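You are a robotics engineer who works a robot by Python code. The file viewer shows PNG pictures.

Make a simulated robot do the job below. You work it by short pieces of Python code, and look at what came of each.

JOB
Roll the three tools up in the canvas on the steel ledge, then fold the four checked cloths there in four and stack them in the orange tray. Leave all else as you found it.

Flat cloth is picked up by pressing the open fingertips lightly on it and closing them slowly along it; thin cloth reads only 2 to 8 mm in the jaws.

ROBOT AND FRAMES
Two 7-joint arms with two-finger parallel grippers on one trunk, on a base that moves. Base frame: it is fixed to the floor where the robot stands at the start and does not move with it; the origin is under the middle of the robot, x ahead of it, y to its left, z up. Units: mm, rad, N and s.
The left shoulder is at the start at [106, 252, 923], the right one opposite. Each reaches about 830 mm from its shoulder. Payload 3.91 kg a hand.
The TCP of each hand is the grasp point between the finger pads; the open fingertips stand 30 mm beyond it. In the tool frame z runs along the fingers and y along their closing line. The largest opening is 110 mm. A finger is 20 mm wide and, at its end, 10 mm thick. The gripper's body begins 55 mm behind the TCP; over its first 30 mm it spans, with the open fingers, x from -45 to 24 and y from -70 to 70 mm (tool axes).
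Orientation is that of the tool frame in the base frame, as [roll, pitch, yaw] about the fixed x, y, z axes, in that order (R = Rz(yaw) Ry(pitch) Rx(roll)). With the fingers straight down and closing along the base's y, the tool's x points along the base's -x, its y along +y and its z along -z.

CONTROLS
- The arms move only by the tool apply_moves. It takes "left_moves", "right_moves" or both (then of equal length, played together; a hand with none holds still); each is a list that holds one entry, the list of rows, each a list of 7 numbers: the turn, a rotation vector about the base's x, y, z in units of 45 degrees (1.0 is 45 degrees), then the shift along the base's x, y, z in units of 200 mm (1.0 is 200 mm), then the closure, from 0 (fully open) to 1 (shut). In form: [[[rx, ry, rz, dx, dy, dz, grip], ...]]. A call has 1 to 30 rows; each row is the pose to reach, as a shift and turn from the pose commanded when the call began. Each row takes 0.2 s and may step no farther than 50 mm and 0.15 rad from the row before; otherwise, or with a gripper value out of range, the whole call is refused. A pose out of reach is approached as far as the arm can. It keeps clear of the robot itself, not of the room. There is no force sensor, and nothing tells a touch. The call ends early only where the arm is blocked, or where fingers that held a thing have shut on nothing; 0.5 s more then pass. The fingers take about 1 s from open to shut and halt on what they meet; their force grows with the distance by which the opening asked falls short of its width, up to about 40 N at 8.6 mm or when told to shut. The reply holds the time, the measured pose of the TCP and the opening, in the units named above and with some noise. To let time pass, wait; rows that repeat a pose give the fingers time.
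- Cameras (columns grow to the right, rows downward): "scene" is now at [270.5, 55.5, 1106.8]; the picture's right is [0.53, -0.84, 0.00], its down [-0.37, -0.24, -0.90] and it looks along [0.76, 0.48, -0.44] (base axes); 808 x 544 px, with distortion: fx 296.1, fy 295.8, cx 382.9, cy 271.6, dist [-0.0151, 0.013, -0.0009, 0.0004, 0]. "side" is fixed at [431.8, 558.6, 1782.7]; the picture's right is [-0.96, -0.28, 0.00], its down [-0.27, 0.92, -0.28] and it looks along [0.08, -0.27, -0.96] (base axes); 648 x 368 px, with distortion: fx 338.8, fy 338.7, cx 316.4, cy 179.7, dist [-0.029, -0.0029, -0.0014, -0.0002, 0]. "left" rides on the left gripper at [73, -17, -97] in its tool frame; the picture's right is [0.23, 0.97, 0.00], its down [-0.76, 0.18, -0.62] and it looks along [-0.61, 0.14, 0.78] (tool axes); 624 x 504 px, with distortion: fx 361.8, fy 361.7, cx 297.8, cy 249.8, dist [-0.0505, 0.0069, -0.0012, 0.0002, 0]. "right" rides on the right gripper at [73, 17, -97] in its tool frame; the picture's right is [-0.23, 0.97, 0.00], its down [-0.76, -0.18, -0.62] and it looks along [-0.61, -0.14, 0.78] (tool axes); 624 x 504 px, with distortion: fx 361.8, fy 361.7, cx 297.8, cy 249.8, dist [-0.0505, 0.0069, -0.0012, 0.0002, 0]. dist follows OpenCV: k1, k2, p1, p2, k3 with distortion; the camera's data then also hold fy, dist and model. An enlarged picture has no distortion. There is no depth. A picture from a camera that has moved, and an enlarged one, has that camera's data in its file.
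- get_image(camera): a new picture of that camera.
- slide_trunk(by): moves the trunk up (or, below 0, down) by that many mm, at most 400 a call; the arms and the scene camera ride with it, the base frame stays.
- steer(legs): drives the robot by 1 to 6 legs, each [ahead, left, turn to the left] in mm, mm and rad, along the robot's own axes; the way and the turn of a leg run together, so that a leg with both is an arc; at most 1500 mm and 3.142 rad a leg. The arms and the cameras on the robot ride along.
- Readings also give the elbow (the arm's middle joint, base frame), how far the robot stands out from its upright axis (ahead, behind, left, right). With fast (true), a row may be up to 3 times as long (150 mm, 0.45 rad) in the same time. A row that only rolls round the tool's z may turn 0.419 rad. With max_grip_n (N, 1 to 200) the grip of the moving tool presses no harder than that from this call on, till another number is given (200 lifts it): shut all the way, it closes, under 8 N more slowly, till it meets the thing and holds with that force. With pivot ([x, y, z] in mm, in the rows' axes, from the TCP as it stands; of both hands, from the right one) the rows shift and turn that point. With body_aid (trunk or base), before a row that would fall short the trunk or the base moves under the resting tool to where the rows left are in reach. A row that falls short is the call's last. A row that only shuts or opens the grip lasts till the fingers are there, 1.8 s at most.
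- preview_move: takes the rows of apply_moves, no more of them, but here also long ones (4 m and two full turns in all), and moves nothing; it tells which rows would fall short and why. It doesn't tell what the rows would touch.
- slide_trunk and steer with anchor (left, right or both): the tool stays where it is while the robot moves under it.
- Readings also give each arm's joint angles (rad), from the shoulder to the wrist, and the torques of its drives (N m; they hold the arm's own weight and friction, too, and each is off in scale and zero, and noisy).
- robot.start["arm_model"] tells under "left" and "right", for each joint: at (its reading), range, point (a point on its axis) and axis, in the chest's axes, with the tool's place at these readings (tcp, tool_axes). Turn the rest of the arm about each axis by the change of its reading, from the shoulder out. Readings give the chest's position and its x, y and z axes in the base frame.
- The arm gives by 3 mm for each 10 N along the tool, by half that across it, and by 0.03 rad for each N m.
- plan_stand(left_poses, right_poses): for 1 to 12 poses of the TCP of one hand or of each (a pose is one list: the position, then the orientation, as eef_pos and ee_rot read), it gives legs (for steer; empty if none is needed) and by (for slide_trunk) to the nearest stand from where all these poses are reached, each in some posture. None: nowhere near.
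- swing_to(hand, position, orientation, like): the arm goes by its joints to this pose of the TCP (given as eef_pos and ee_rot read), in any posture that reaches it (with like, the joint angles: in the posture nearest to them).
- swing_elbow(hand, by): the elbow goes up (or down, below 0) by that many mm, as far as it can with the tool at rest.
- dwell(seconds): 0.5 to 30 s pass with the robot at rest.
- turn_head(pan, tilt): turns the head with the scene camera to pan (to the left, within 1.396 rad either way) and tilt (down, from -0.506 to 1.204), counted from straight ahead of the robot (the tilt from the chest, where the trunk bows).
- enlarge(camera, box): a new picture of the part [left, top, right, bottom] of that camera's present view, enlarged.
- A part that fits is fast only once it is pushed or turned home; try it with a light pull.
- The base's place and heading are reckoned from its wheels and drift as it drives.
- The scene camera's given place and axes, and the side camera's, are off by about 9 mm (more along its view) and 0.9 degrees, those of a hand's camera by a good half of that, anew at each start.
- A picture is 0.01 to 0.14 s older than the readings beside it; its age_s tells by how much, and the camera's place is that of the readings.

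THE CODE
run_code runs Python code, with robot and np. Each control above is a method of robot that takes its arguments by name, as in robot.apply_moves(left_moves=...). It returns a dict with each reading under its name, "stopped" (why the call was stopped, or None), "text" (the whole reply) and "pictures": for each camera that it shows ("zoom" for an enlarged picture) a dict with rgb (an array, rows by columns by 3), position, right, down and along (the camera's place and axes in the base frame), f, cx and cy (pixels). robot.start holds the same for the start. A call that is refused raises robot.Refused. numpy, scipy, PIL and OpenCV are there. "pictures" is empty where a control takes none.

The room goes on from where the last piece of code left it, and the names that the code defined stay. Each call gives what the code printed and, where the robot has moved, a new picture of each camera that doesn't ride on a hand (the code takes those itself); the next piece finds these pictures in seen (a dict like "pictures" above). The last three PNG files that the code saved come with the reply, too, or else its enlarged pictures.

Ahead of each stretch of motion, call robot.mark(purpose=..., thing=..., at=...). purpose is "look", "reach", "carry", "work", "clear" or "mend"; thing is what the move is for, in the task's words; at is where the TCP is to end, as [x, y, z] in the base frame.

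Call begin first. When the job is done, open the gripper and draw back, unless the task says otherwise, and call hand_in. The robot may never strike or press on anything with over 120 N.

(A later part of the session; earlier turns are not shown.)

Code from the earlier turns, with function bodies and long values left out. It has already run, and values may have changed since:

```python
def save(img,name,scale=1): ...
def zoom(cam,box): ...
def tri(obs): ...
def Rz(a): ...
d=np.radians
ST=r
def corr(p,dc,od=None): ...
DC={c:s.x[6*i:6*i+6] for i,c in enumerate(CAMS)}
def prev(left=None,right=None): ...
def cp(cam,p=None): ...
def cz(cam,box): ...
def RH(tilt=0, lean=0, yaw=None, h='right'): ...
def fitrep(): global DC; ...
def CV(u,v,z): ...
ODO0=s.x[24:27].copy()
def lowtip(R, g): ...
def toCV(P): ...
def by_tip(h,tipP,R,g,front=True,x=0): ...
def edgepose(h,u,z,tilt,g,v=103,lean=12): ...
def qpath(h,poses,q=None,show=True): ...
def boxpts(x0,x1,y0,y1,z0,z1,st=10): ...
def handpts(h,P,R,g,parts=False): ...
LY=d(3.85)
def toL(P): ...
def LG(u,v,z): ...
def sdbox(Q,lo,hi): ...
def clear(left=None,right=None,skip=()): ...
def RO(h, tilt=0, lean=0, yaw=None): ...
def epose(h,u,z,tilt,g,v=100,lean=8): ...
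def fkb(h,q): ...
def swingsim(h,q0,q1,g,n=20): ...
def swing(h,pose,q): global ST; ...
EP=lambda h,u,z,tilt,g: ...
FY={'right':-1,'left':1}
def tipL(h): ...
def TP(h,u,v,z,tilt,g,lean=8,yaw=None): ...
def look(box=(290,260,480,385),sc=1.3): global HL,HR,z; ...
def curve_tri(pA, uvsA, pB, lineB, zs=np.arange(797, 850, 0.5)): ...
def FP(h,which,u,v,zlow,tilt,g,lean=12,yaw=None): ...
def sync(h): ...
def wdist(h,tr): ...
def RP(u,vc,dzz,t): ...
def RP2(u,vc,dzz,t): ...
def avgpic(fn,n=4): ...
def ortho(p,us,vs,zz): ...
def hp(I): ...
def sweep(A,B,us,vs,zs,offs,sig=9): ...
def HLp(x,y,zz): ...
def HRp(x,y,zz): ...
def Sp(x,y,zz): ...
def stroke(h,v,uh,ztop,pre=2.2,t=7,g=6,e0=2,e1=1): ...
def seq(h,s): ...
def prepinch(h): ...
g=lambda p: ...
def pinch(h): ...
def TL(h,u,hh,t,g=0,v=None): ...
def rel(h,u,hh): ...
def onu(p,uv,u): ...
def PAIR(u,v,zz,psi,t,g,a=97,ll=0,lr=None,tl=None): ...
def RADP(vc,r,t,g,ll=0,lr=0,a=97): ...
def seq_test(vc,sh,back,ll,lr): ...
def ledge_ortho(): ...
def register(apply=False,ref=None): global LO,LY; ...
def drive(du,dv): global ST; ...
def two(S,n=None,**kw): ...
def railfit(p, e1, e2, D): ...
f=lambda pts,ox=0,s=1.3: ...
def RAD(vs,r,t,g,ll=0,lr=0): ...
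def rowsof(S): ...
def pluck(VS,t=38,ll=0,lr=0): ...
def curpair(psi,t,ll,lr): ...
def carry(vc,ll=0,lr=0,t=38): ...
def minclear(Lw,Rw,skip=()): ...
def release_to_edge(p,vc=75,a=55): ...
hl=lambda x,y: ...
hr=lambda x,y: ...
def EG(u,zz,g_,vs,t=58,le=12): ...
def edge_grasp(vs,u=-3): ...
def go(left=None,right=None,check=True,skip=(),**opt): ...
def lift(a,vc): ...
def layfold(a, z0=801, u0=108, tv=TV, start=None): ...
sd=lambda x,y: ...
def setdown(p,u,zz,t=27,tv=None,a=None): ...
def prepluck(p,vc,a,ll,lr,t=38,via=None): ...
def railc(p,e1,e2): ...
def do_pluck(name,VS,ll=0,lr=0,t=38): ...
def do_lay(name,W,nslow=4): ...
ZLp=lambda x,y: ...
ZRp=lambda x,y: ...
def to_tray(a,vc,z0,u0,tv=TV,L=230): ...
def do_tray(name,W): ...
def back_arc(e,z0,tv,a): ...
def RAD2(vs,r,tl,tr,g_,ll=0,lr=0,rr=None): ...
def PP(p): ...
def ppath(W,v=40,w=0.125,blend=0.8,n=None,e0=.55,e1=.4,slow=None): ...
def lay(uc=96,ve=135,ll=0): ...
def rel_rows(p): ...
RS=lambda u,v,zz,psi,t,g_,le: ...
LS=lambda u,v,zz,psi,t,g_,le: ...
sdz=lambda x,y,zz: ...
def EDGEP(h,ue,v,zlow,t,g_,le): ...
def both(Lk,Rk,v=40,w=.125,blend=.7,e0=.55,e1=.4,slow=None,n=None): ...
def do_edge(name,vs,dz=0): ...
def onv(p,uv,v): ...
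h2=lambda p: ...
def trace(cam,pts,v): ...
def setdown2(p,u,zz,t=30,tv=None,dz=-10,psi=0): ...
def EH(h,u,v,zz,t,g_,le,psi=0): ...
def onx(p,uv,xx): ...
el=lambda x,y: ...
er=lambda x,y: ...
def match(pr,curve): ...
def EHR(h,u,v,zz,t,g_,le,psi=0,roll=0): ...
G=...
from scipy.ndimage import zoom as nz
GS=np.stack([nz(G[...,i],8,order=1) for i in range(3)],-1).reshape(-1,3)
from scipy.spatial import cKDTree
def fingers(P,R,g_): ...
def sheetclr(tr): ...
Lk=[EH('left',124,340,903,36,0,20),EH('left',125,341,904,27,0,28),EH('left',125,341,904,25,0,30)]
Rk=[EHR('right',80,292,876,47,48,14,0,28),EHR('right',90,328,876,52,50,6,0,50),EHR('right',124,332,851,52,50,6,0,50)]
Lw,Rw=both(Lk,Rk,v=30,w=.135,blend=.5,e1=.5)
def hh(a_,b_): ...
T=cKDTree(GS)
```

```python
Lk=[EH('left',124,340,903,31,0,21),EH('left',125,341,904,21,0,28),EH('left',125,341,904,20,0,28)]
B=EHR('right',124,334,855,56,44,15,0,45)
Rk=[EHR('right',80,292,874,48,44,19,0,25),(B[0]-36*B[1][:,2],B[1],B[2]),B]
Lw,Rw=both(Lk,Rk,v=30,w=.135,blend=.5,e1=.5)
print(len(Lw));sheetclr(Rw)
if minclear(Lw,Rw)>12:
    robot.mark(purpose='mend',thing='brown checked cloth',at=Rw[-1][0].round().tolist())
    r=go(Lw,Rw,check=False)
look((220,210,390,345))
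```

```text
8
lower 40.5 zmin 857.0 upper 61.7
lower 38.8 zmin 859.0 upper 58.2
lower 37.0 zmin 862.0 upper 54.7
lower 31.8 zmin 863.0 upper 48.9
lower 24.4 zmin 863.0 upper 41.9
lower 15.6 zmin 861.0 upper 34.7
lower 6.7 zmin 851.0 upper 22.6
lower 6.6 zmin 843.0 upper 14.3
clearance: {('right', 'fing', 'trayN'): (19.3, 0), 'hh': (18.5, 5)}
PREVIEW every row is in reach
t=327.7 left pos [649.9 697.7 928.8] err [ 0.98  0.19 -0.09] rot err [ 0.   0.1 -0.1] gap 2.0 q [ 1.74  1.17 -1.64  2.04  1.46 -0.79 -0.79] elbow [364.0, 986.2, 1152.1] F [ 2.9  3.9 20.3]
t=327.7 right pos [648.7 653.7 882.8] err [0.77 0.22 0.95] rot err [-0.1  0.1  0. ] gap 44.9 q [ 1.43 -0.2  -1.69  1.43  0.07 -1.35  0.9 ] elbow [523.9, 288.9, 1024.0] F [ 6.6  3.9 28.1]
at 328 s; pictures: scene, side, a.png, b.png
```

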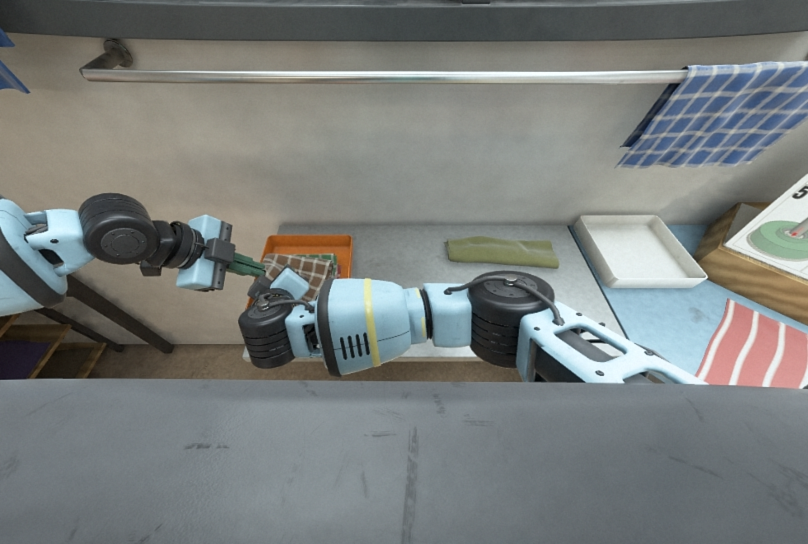

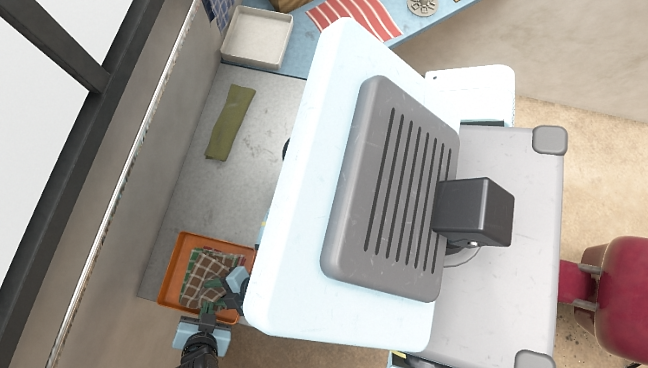

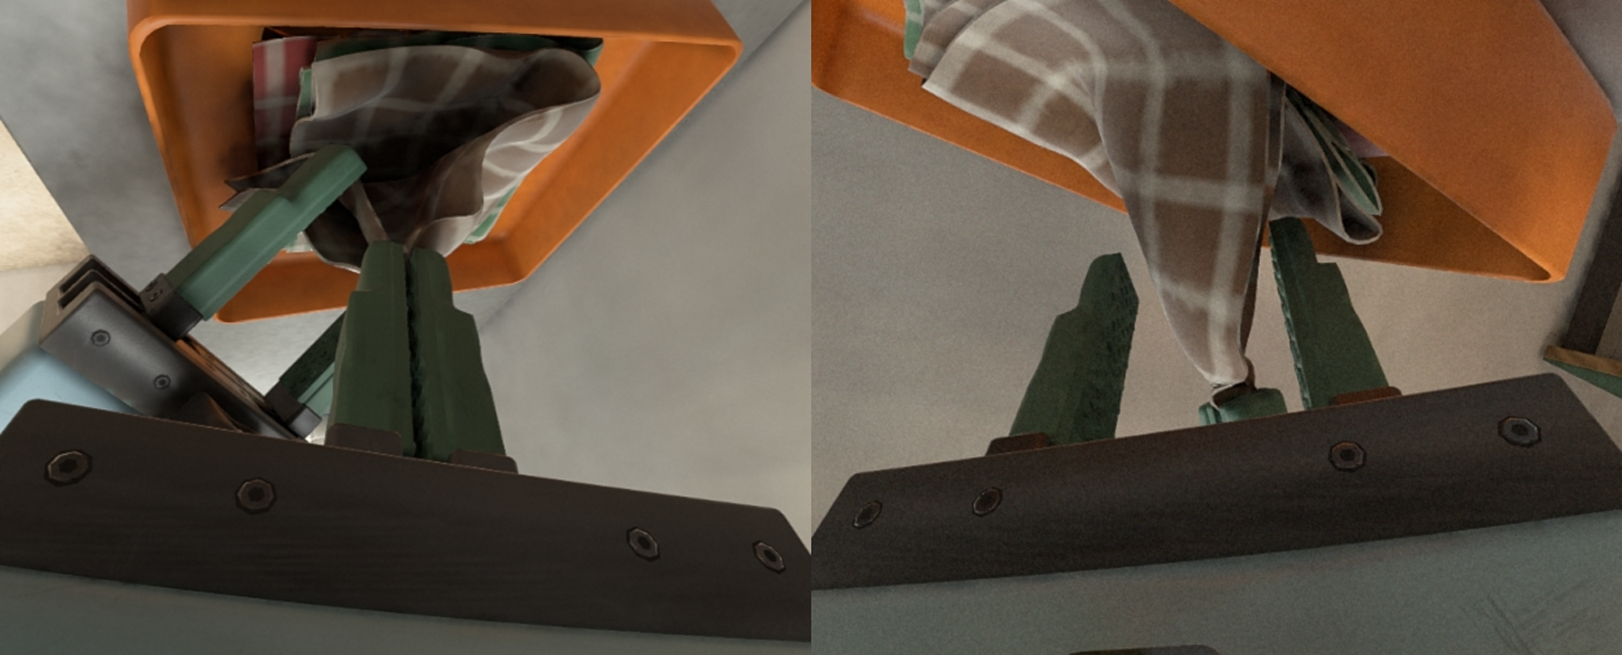

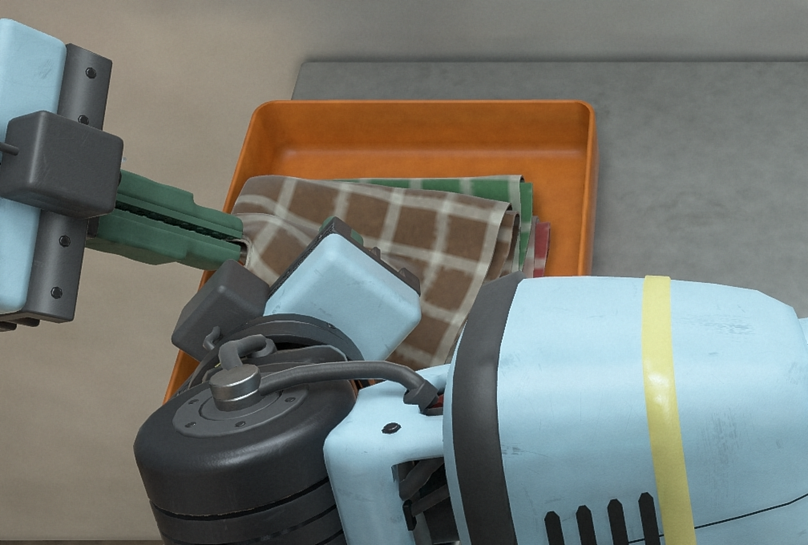

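```python
Lk=[EH('left',125,341,904,20,0,28),EH('left',125,341,904,27,0,22),EH('left',125,341,904,35,0,14)]
Rk=[EHR('right',128,310,861,56,44,15,0,38),EHR('right',129,280,874,55,38,14,0,18),EHR('right',129,254,887,52,30,12,0,0)]
Lw,Rw=both(Lk,Rk,v=22,w=.135,blend=.6,e1=.5)
print(len(Lw))
if minclear(Lw,Rw)>12:
    robot.mark(purpose='mend',thing='brown checked cloth',at=Rw[-1][0].round().tolist())
    r=go(Lw,Rw,check=False)
look((220,210,390,345))
zl=cz('left',(120,80,400,350));zr=cz('right',(200,40,500,320));save(np.hstack([g(zl),g(zr)]),'e.png',1.3)
```

```text
7
clearance: {'hh': (26.9, 0)}
PREVIEW every row is in reach
t=329.4 left pos [642.7 689.9 927.9] err [ 0.95 -0.29  0.06] rot err [-0.1  0.2  0.3] gap 2.0 q [ 1.72  1.14 -1.69  2.26  0.76 -0.95 -0.26] elbow [371.0, 982.1, 1144.0] F [-2.   6.5 23.5]
t=329.4 right pos [656.1 589.6 917.3] err [ 0.83 -0.78  0.41] rot err [-0.1 -0.1 -0.1] gap 30.2 q [ 1.74 -0.06 -1.84  1.69  0.38 -1.41  0.32] elbow [571.0, 247.0, 1106.9] F [-0.5 -4.6 34.9]
at 330 s; pictures: scene, side, a.png, b.png, e.png
```

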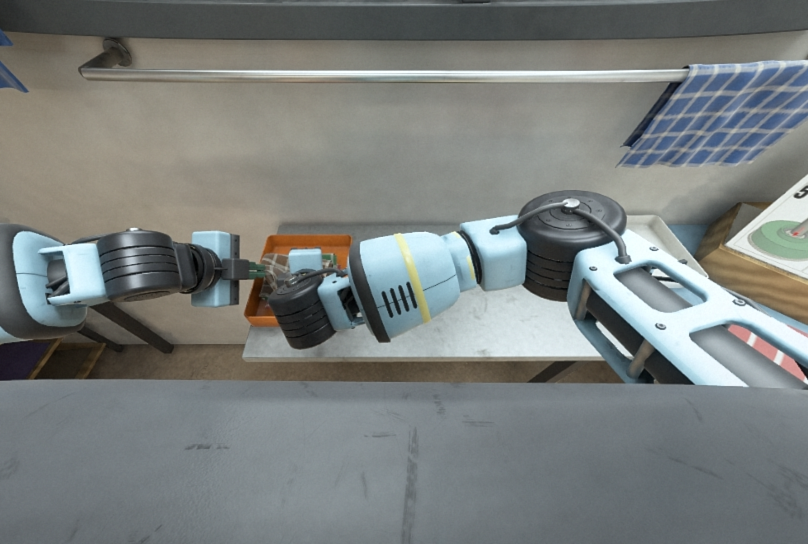

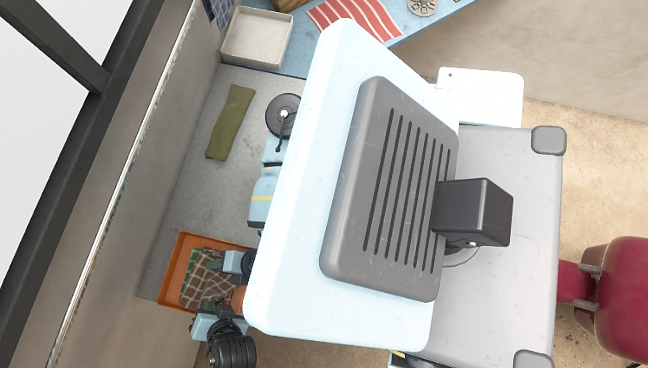

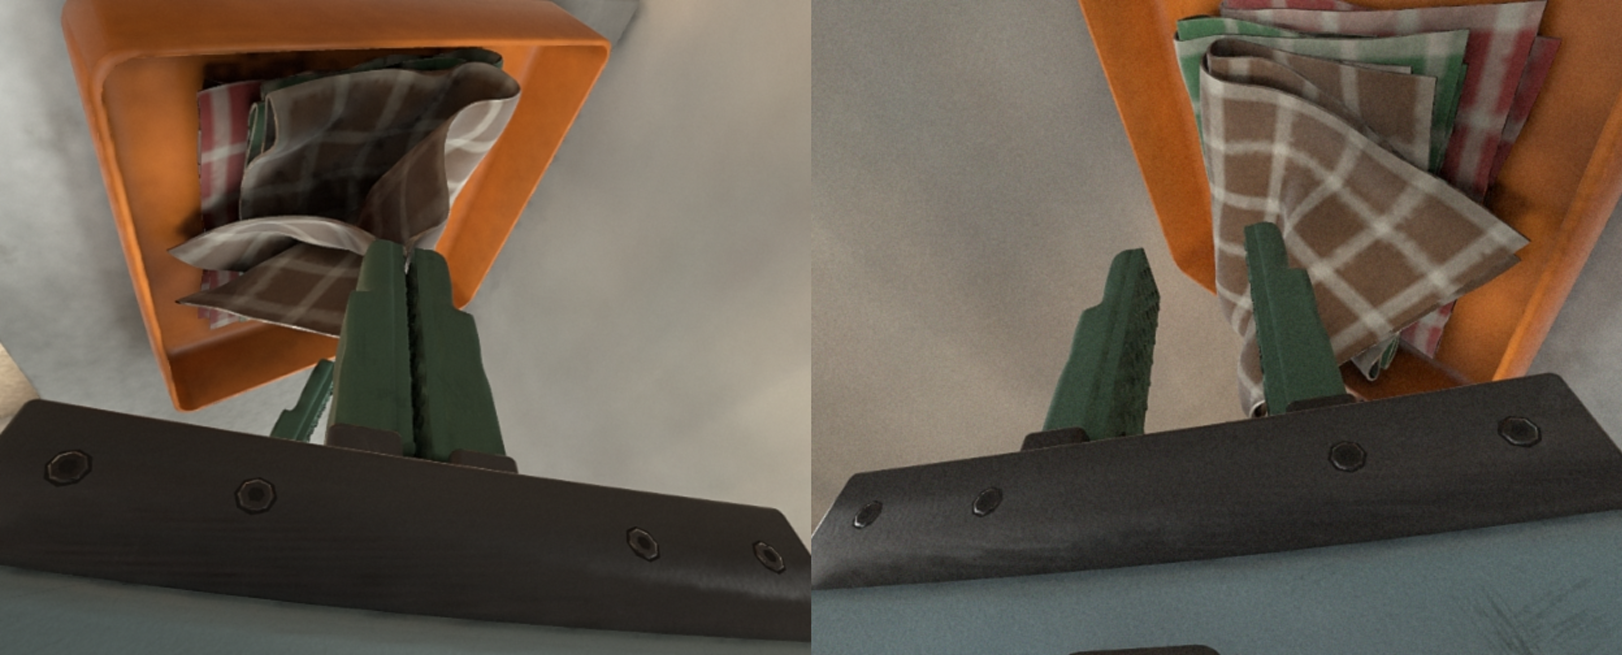

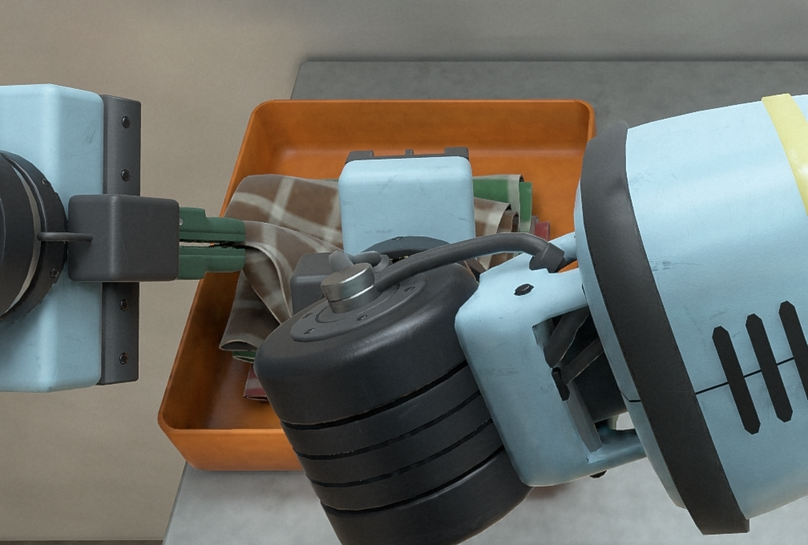

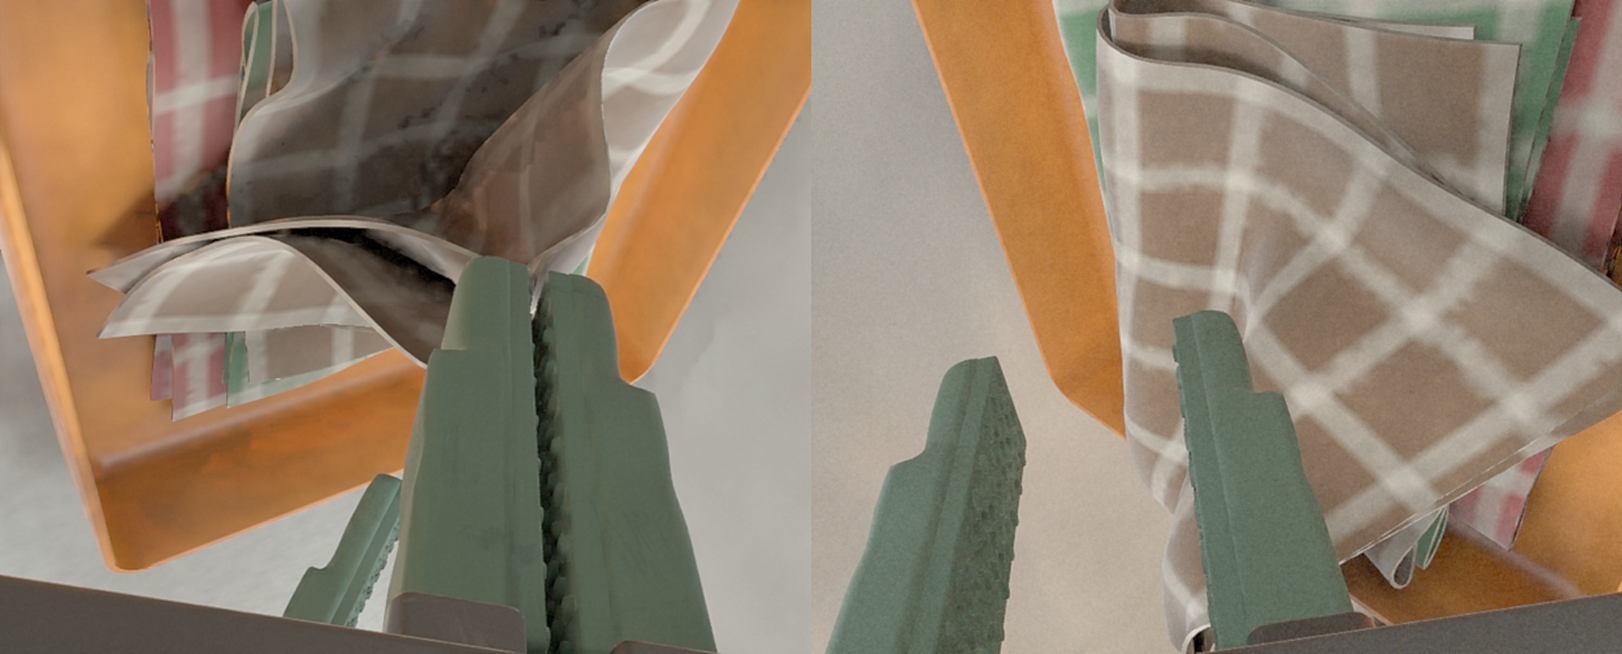

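```python
zl3=cz('left',(110,130,330,300));save(g(zl3),'c.png',2)
zr3=cz('right',(300,100,580,330));save(g(zr3),'d.png',2)
zs=corr(zoom('side',(175,235,255,325)),DC['side'],ODO0);save(zs['rgb'],'e.png',1.8)
z=cz('scene',(220,210,390,345))
for uv in ((159,417),(596,106),(252,106),(578,440)): print(Sp(*uv,841))
```

```text
[ 71. 380. 841.]
[275. 179. 841.]
[276. 381. 841.]
[ 57. 176. 841.]
at 330 s; pictures: c.png, d.png, e.png
```

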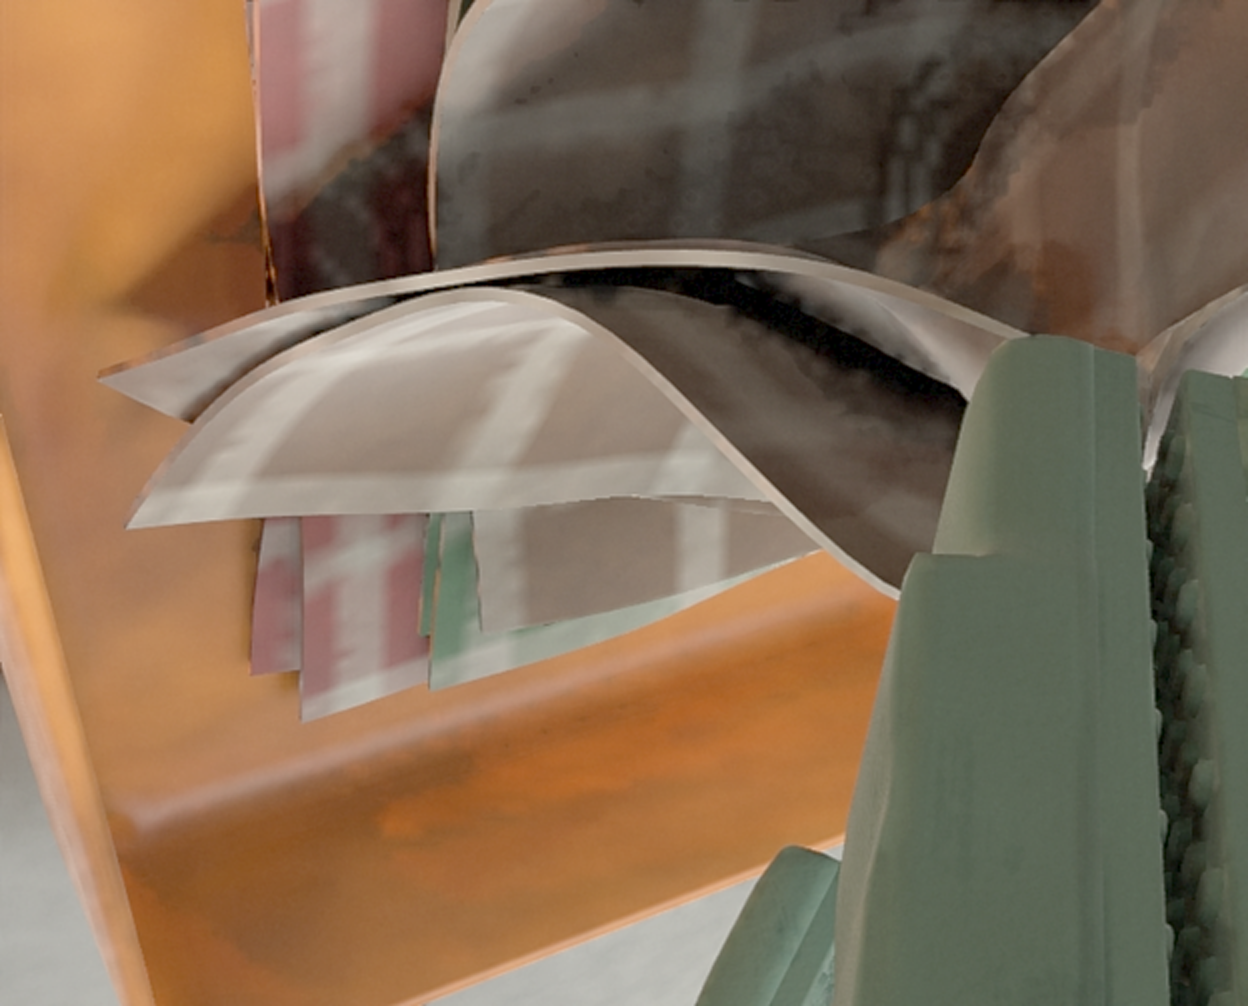

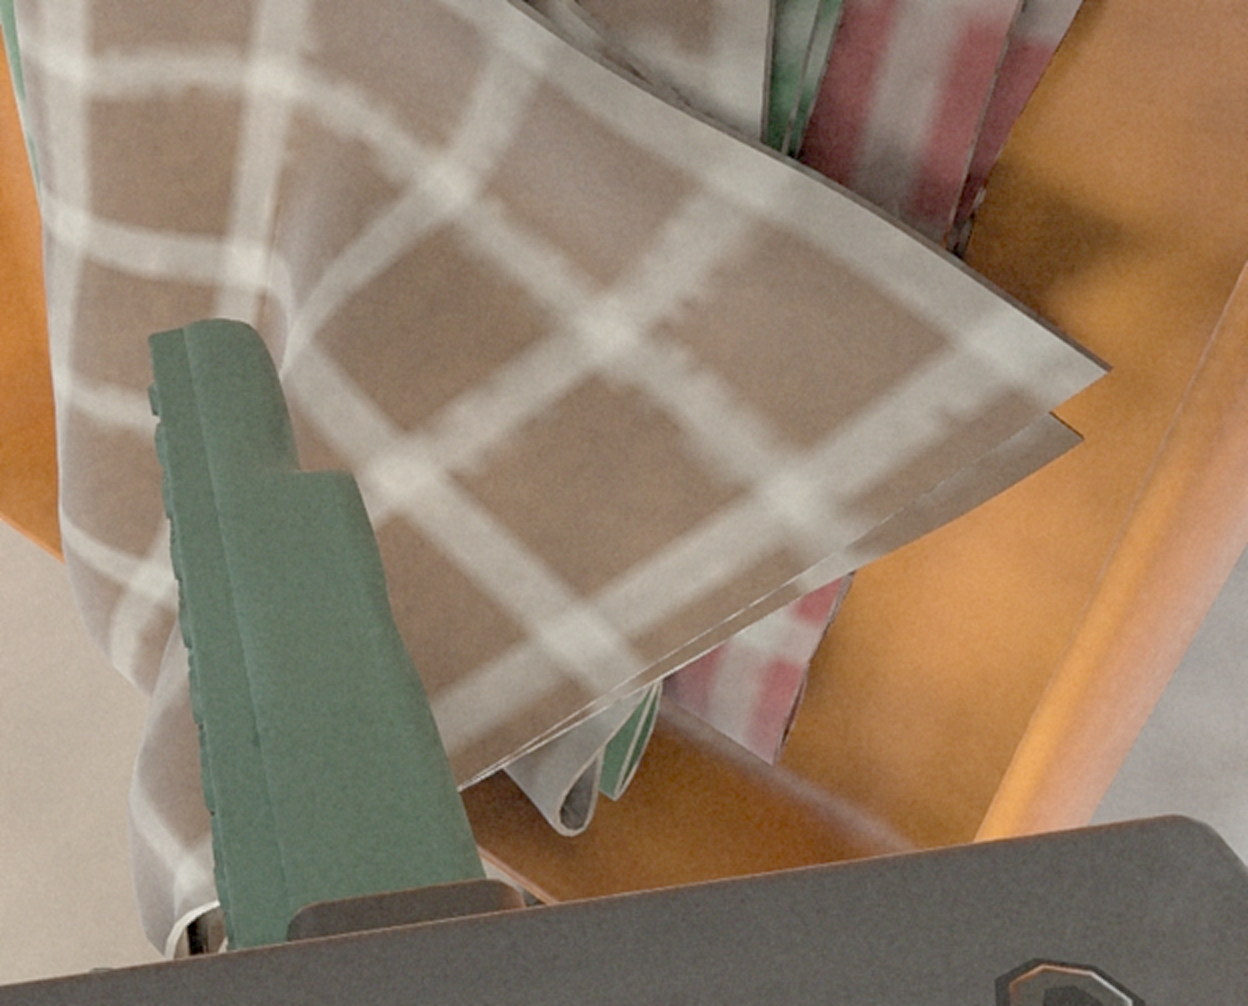

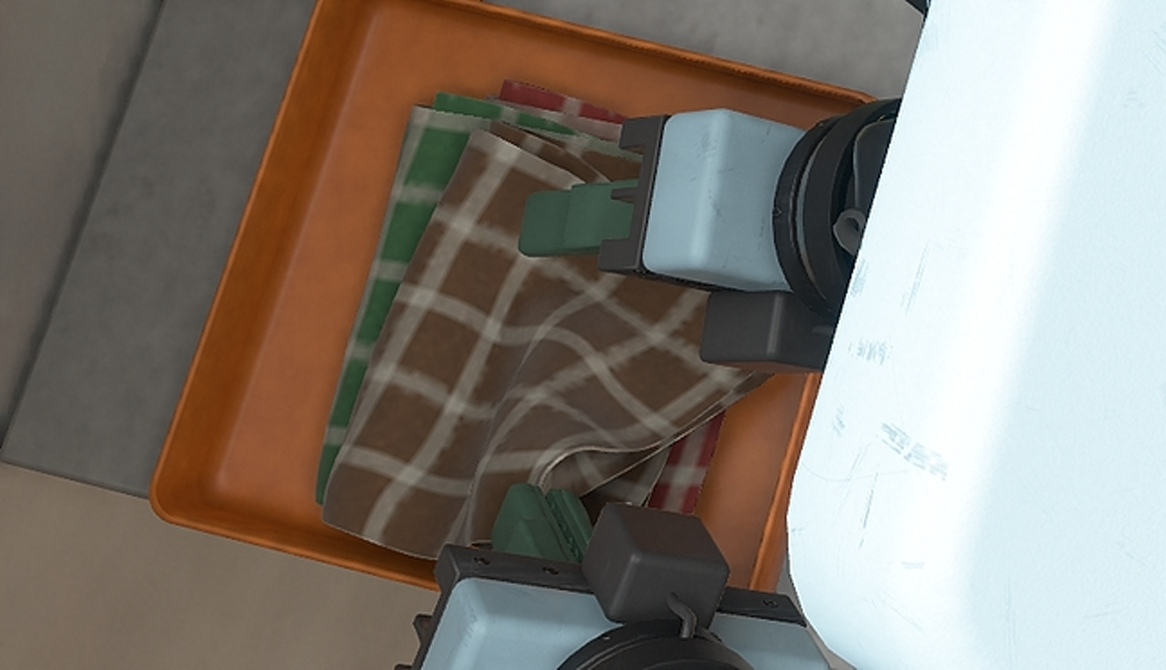

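```python
for nm,a_,b_ in (('outer corner',(128,527),(1112,370)),('inner corner',(98,378),(1083,438))):
    x,e=tri([(zl3,h2(a_)),(zr3,h2(b_))]);print(nm,toL(x)[0].round(1),np.round(e,1))
def emat(camA,curve,camB,pts,sa=2,sb=2):
    c_=np.array(curve,float);C=np.vstack([np.linspace(a_,b_,20) for a_,b_ in zip(c_,c_[1:])])
    for pr in pts:
        b=min([(lambda x,e:(e[0],toL(x)[0],c))(*tri([(camA,(c[0]/sa,c[1]/sa)),(camB,(pr[0]/sb,pr[1]/sb))])) for c in C],key=lambda t:t[0]);print('  ',b[1].round(0),round(b[0],1),b[2].round(0))
cI=[(98,378),(200,335),(300,302),(450,275),(600,258),(750,260),(880,280),(1030,337)]
cO=[(128,527),(190,425),(270,358),(380,310),(490,295),(570,312),(680,400),(780,510),(900,597)]
print('inner');emat(zl3,cI,zr3,[(950,520),(850,575),(720,645),(600,710),(470,787)])
print('outer');emat(zl3,cO,zr3,[(950,475),(830,560),(720,625),(600,698),(470,783)])
print('inner/side');emat(zl3,cI,zs,[(740,398),(680,440),(630,470),(595,490)],2,1.8)
for nm,a_,b_ in (('s7 s1',(610,335),(662,340)),('s7 s2',(402,472),(612,392)),('s6 s1',(445,190),(592,300))):
    x,e=tri([(zr3,h2(a_)),(zs,(b_[0]/1.8,b_[1]/1.8))]);print(nm,toL(x)[0].round(0),np.round(e,1))
```

```text
outer corner [ 74.8 265.  821.1] [0.3 0.3]
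inner corner [ 76.1 280.  814.2] [0.7 0.7]
inner
   [ 84. 290. 822.] 0.1 [195. 337.]
   [ 89. 298. 828.] 0.1 [274. 311.]
   [ 98. 308. 838.] 0.2 [395. 285.]
   [106. 317. 848.] 0.1 [537. 265.]
   [115. 328. 862.] 0.1 [711. 259.]
outer
   [ 85. 283. 823.] 0.0 [219. 400.]
   [ 91. 295. 830.] 0.1 [305. 343.]
   [ 98. 305. 837.] 0.1 [403. 307.]
   [106. 313. 849.] 0.0 [532. 304.]
   [111. 317. 867.] 0.0 [680. 400.]
inner/side
   [ 88. 300. 830.] 0.0 [268. 312.]
   [101. 317. 847.] 0.1 [482. 271.]
   [112. 329. 862.] 0.1 [679. 259.]
   [119. 336. 875.] 0.0 [839. 274.]
s7 s1 [126. 287. 820.] [1.5 1.5]
s7 s2 [137. 305. 840.] [6. 6.]
s6 s1 [156. 280. 815.] [0.6 0.6]
at 330 s; pictures: none, as the robot has not moved
```

```python
B=EHR('right',131,340,857,62,54,15,0,45)
Lk=[EH('left',125,341,904,29,0,20),EH('left',125,341,904,21,0,28),EH('left',125,341,904,20,0,28),EH('left',122,343,896,24,0,25),EH('left',117,344,884,34,0,18),EH('left',113,344,874,44,0,12)]
Rk=[EHR('right',92,285,888,56,44,14,0,20),(B[0]-40*B[1][:,2],B[1],B[2]),B,EHR('right',128,308,852,62,50,15,0,33),EHR('right',122,276,846,61,42,14,0,15),EHR('right',118,248,842,60,34,12,0,0)]
Lw,Rw=both(Lk,Rk,v=32,w=.135,blend=.45,e1=.5,slow=[1,1,1.4,1.3,1,1.1])
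print(len(Lw));clear(Lw,Rw);print(wdist('left',Lw),wdist('right',Rw));prev(Lw,Rw)
for k in Rw:
    lo,up=fingers(*k);P,R,g_=k;print(toL(P+R@np.array([0,-FY['right']*g_/2,30]))[0].round(0),'zmin',lo[:,2].min().round(0),toL(P+R@np.array([0,FY['right']*g_/2,30]))[0].round(0))
```

```text
15
clearance: {('right', 'fing', 'trayN'): (12.7, 14), 'hh': (20.6, 5)}
[332. 341. 350. 360. 370. 382. 384. 384. 376. 367. 352. 337. 325. 317.
 313.] [468. 464. 463. 472. 482. 494. 511. 524. 516. 506. 498. 490. 484. 479.
 476.]
PREVIEW every row is in reach
[121. 260. 887.] zmin 877.0 [141. 258. 913.]
[106. 273. 887.] zmin 877.0 [130. 265. 917.]
[ 94. 285. 887.] zmin 876.0 [120. 271. 919.]
[ 93. 300. 883.] zmin 871.0 [120. 278. 916.]
[ 95. 314. 879.] zmin 867.0 [122. 285. 910.]
[ 98. 328. 875.] zmin 863.0 [125. 292. 904.]
[114. 335. 866.] zmin 853.0 [141. 298. 895.]
[129. 337. 857.] zmin 845.0 [156. 300. 887.]
[129. 322. 854.] zmin 841.0 [156. 291. 886.]
[128. 306. 852.] zmin 839.0 [153. 281. 885.]
[125. 292. 849.] zmin 836.0 [149. 274. 883.]
[122. 278. 846.] zmin 835.0 [145. 267. 881.]
[120. 265. 844.] zmin 833.0 [141. 259. 877.]
[119. 254. 843.] zmin 833.0 [137. 252. 874.]
[118. 248. 842.] zmin 832.0 [135. 248. 871.]
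at 330 s; pictures: scene, side
```

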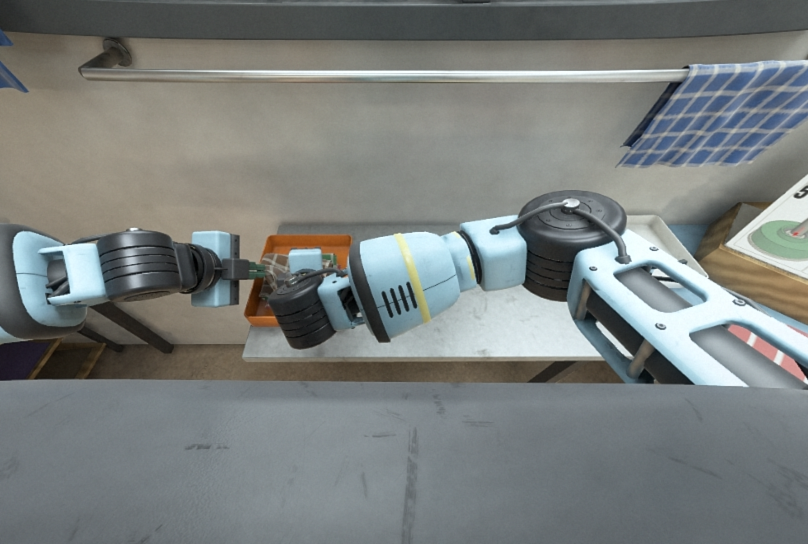

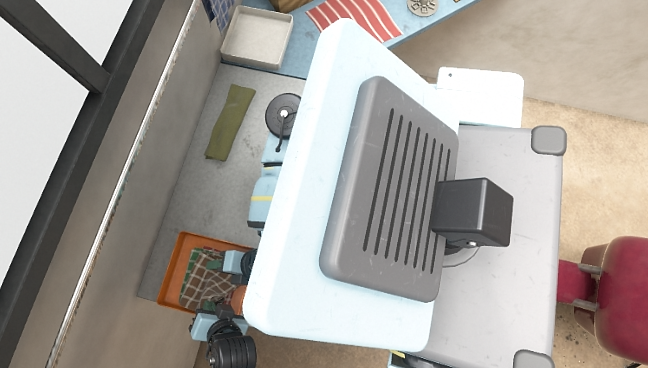

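```python
B=EHR('right',131,345,858,62,56,15,0,45)
Lk=[EH('left',125,341,904,26,0,22),EH('left',125,341,904,15,0,30),EH('left',125,341,904,14,0,30)]
Rk=[EHR('right',90,288,886,56,44,14,0,20),EHR('right',95,340,872,62,56,15,0,45),B]
Lw,Rw=both(Lk,Rk,v=32,w=.135,blend=.4,e1=.5,slow=[1,1,1.3])
for k in Rw:
    lo,up=fingers(*k);P,R,g_=k;print(toL(P+R@np.array([0,-FY['right']*g_/2,30]))[0].round(0),'zmin',lo[:,2].min().round(0),toL(P+R@np.array([0,FY['right']*g_/2,30]))[0].round(0))
if minclear(Lw,Rw)>12:
    robot.mark(purpose='mend',thing='brown checked cloth',at=Rw[-1][0].round().tolist())
    r=go(Lw,Rw,check=False)
look((220,210,390,345))
```

```text
[121. 261. 887.] zmin 877.0 [141. 258. 912.]
[107. 273. 886.] zmin 875.0 [130. 266. 915.]
[ 93. 286. 886.] zmin 874.0 [119. 272. 918.]
[ 91. 300. 882.] zmin 870.0 [118. 280. 915.]
[ 92. 316. 878.] zmin 866.0 [120. 289. 910.]
[ 94. 331. 874.] zmin 862.0 [122. 297. 905.]
[104. 341. 869.] zmin 856.0 [131. 303. 899.]
[120. 344. 862.] zmin 850.0 [148. 305. 892.]
[131. 345. 858.] zmin 846.0 [159. 307. 888.]
clearance: {'hh': (21.4, 8)}
PREVIEW every row is in reach
t=332.0 left pos [652.6 698.2 929.5] err [ 0.98 -0.41  0.29] rot err [ 0.  -0.1  0.1] gap 2.0 q [ 1.77  1.14 -1.66  1.96  1.64 -0.83 -0.89] elbow [373.0, 982.0, 1154.0] F [-0.2  5.2 24.2]
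t=332.0 right pos [655.5 660.6 887.6] err [ 0.82 -0.24  0.92] rot err [-0.  -0.1  0.2] gap 57.1 q [ 1.45 -0.22 -1.75  1.39 -0.02 -1.34  0.96] elbow [523.0, 298.1, 1029.0] F [ 6.4  4.3 28.7]
at 332 s; pictures: scene, side, a.png, b.png
```

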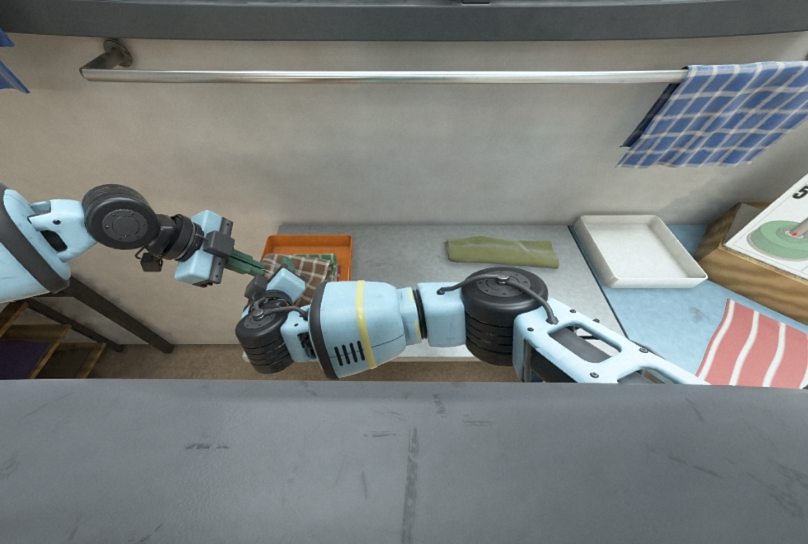

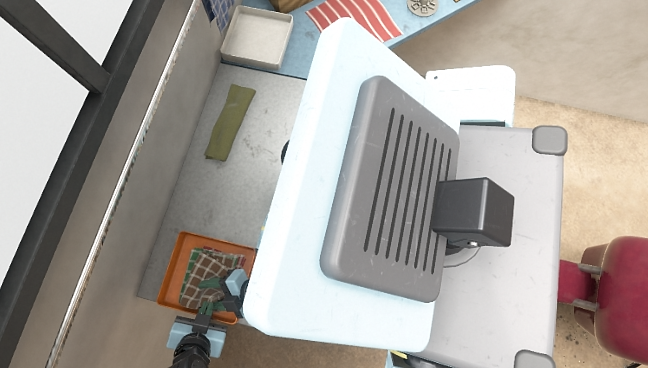

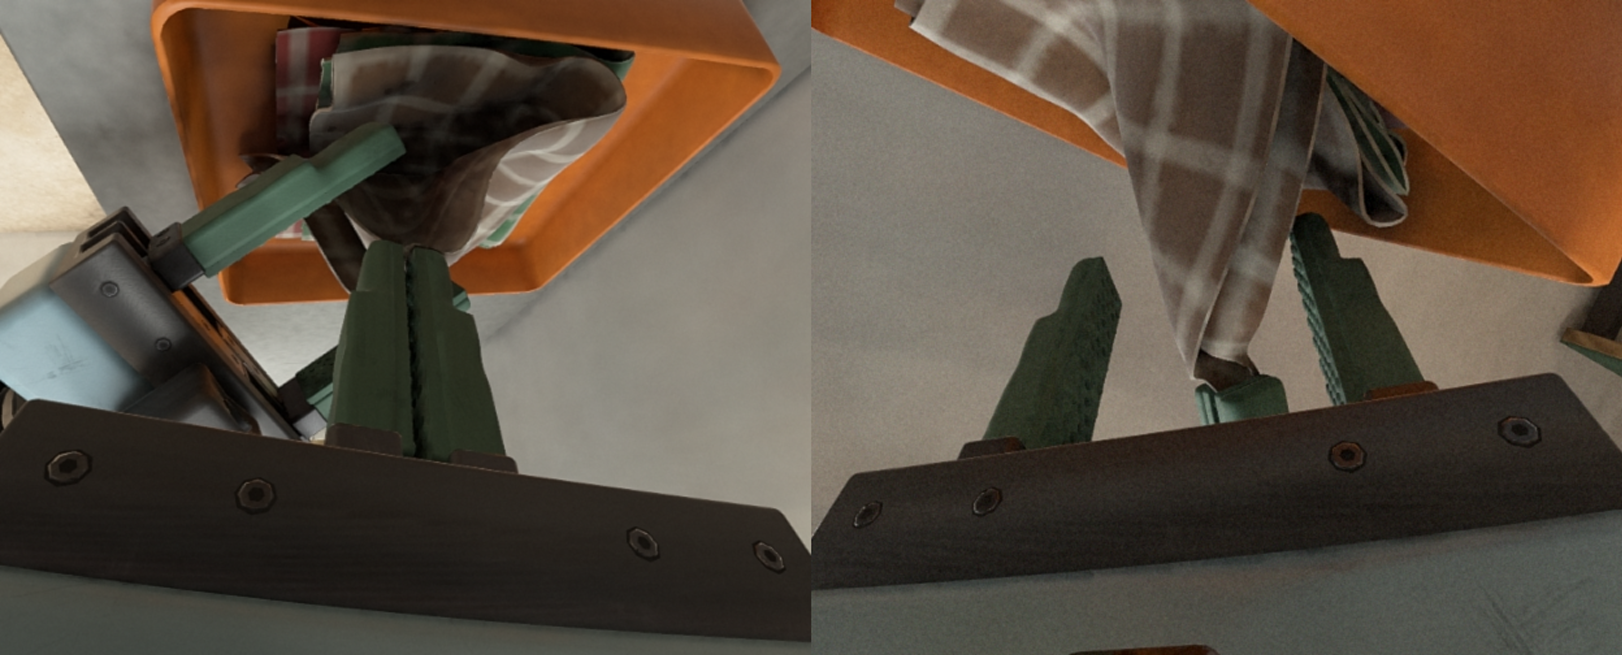

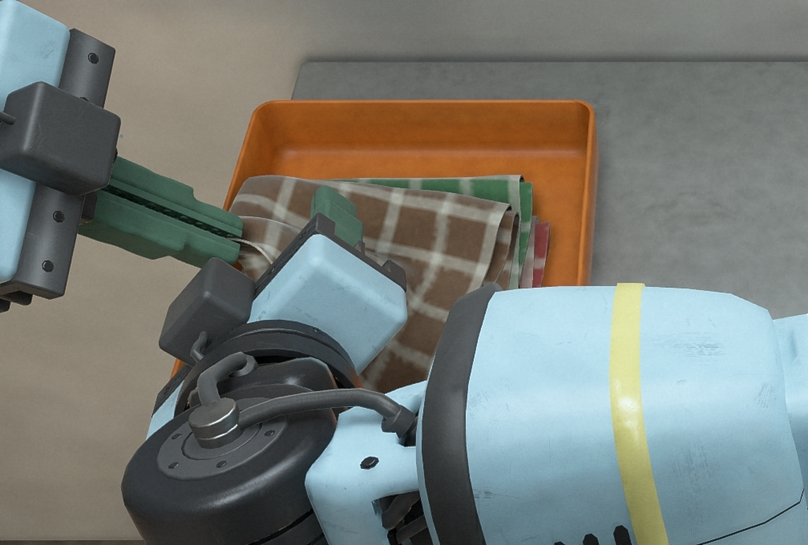

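```python
Lk=[EH('left',123,343,897,20,0,26),EH('left',118,345,885,31,0,19),EH('left',114,346,875,42,0,13)]
Rk=[EHR('right',129,310,852,62,50,15,0,33),EHR('right',124,278,846,61,40,14,0,15),EHR('right',120,252,842,60,28,12,0,0)]
Lw,Rw=both(Lk,Rk,v=22,w=.135,blend=.6,e1=.5)
print(len(Lw))
if minclear(Lw,Rw)>8:
    robot.mark(purpose='mend',thing='brown checked cloth',at=Rw[-1][0].round().tolist())
    r=go(Lw,Rw,check=False)
look((220,210,390,345))
zl=cz('left',(120,80,400,350));zr=cz('right',(200,40,500,320));save(np.hstack([g(zl),g(zr)]),'e.png',1.3)
```

```text
7
clearance: {('right', 'fing', 'trayN'): (13.4, 6), 'hh': (26.2, 0)}
PREVIEW every row is in reach
t=334.0 left pos [628.8 694.3 896.5] err [ 1.18  0.55 -0.22] rot err [0.1 0.1 0.2] gap 2.0 q [ 1.59  1.16 -1.73  2.3   0.39 -0.92 -0.1 ] elbow [358.1, 985.2, 1124.9] F [-1.5  6.3 21.8]
t=334.0 right pos [643.5 586.7 869.2] err [ 1.59 -0.78  0.4 ] rot err [-0.4 -0.   0.2] gap 28.1 q [ 1.65 -0.11 -2.    1.64  0.16 -1.44  0.45] elbow [559.0, 260.0, 1078.0] F [ 1.8 -0.1 32.2]
at 334 s; pictures: scene, side, a.png, b.png, e.png
```

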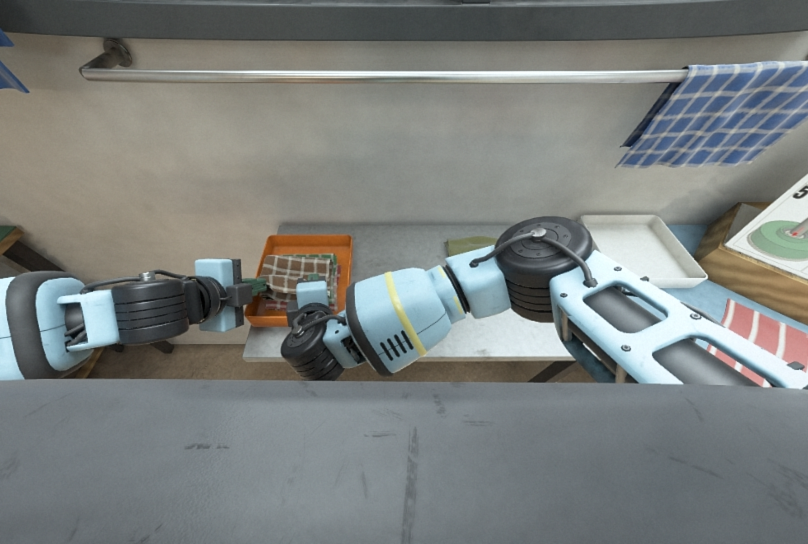

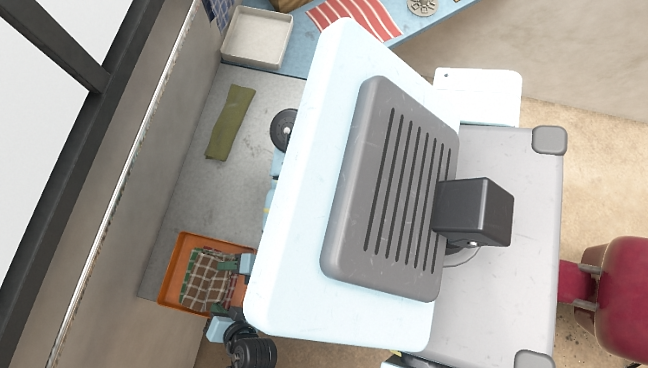

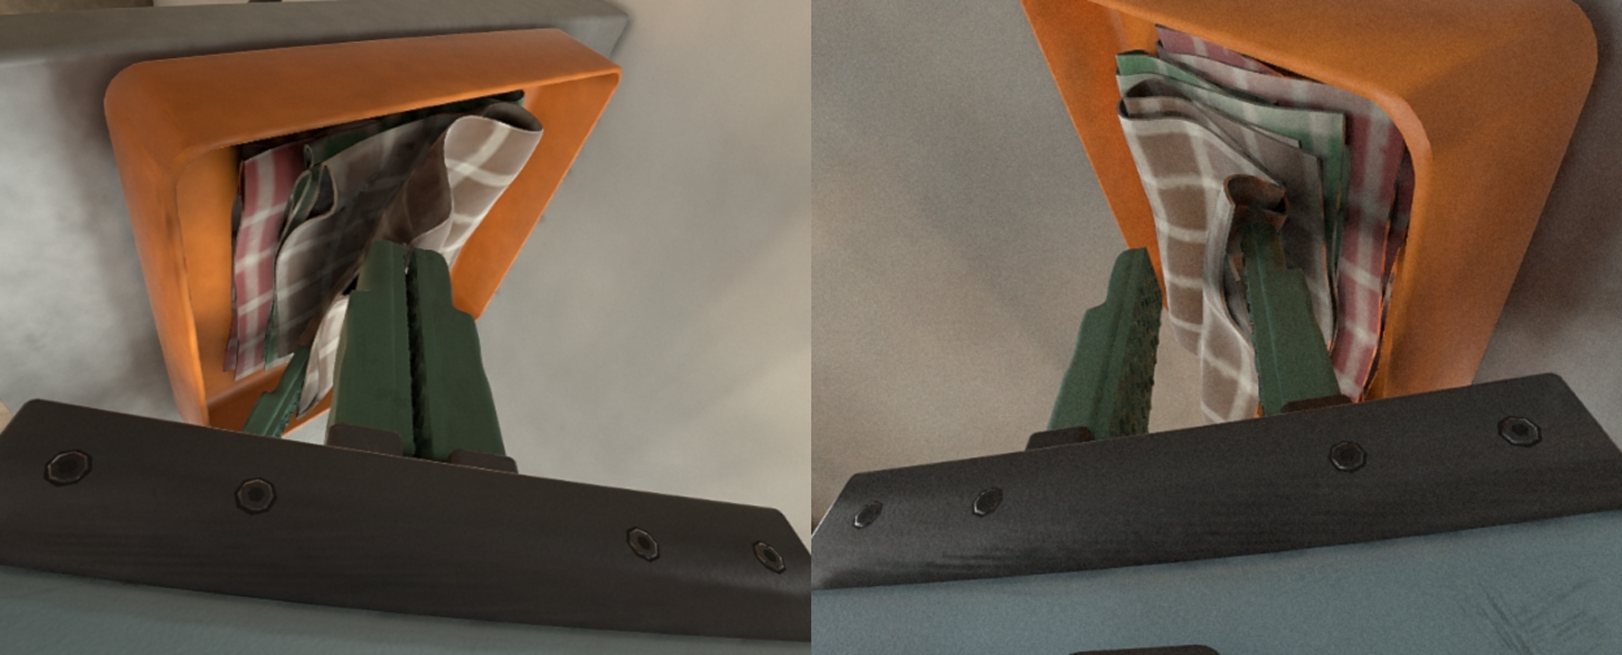

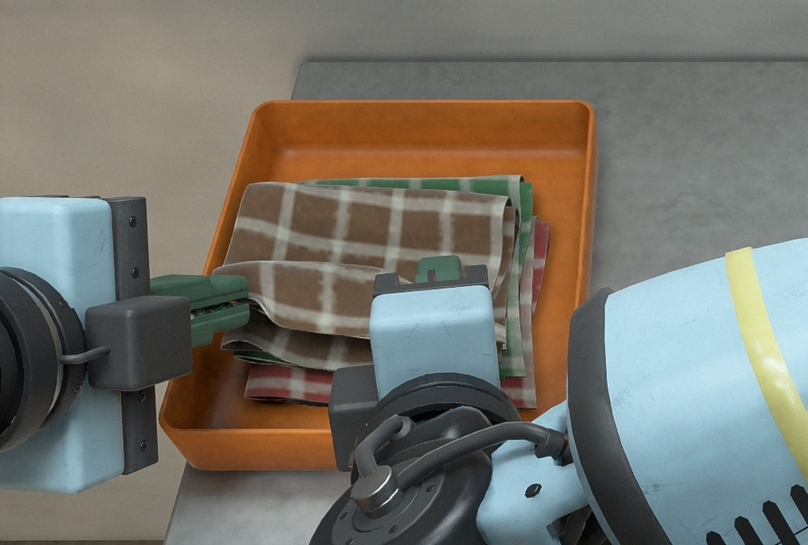

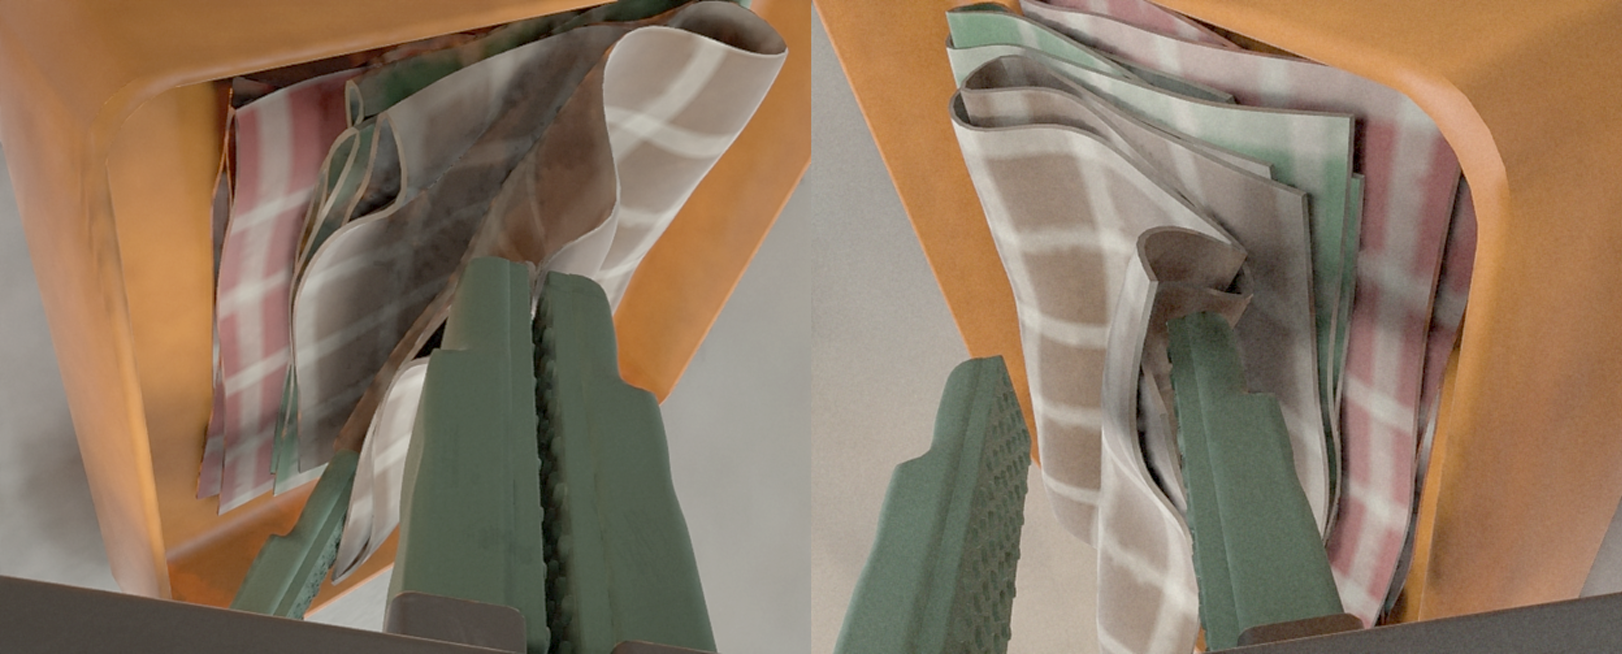

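```python
zr3=cz('right',(290,115,400,270));save(g(zr3),'d.png',2)
zl3=cz('left',(210,190,290,335));save(g(zl3),'c.png',2)
zs=corr(zoom('side',(190,240,250,310)),DC['side'],ODO0);save(zs['rgb'],'e.png',1.8)
```

```text
at 334 s; pictures: d.png, c.png, e.png
```

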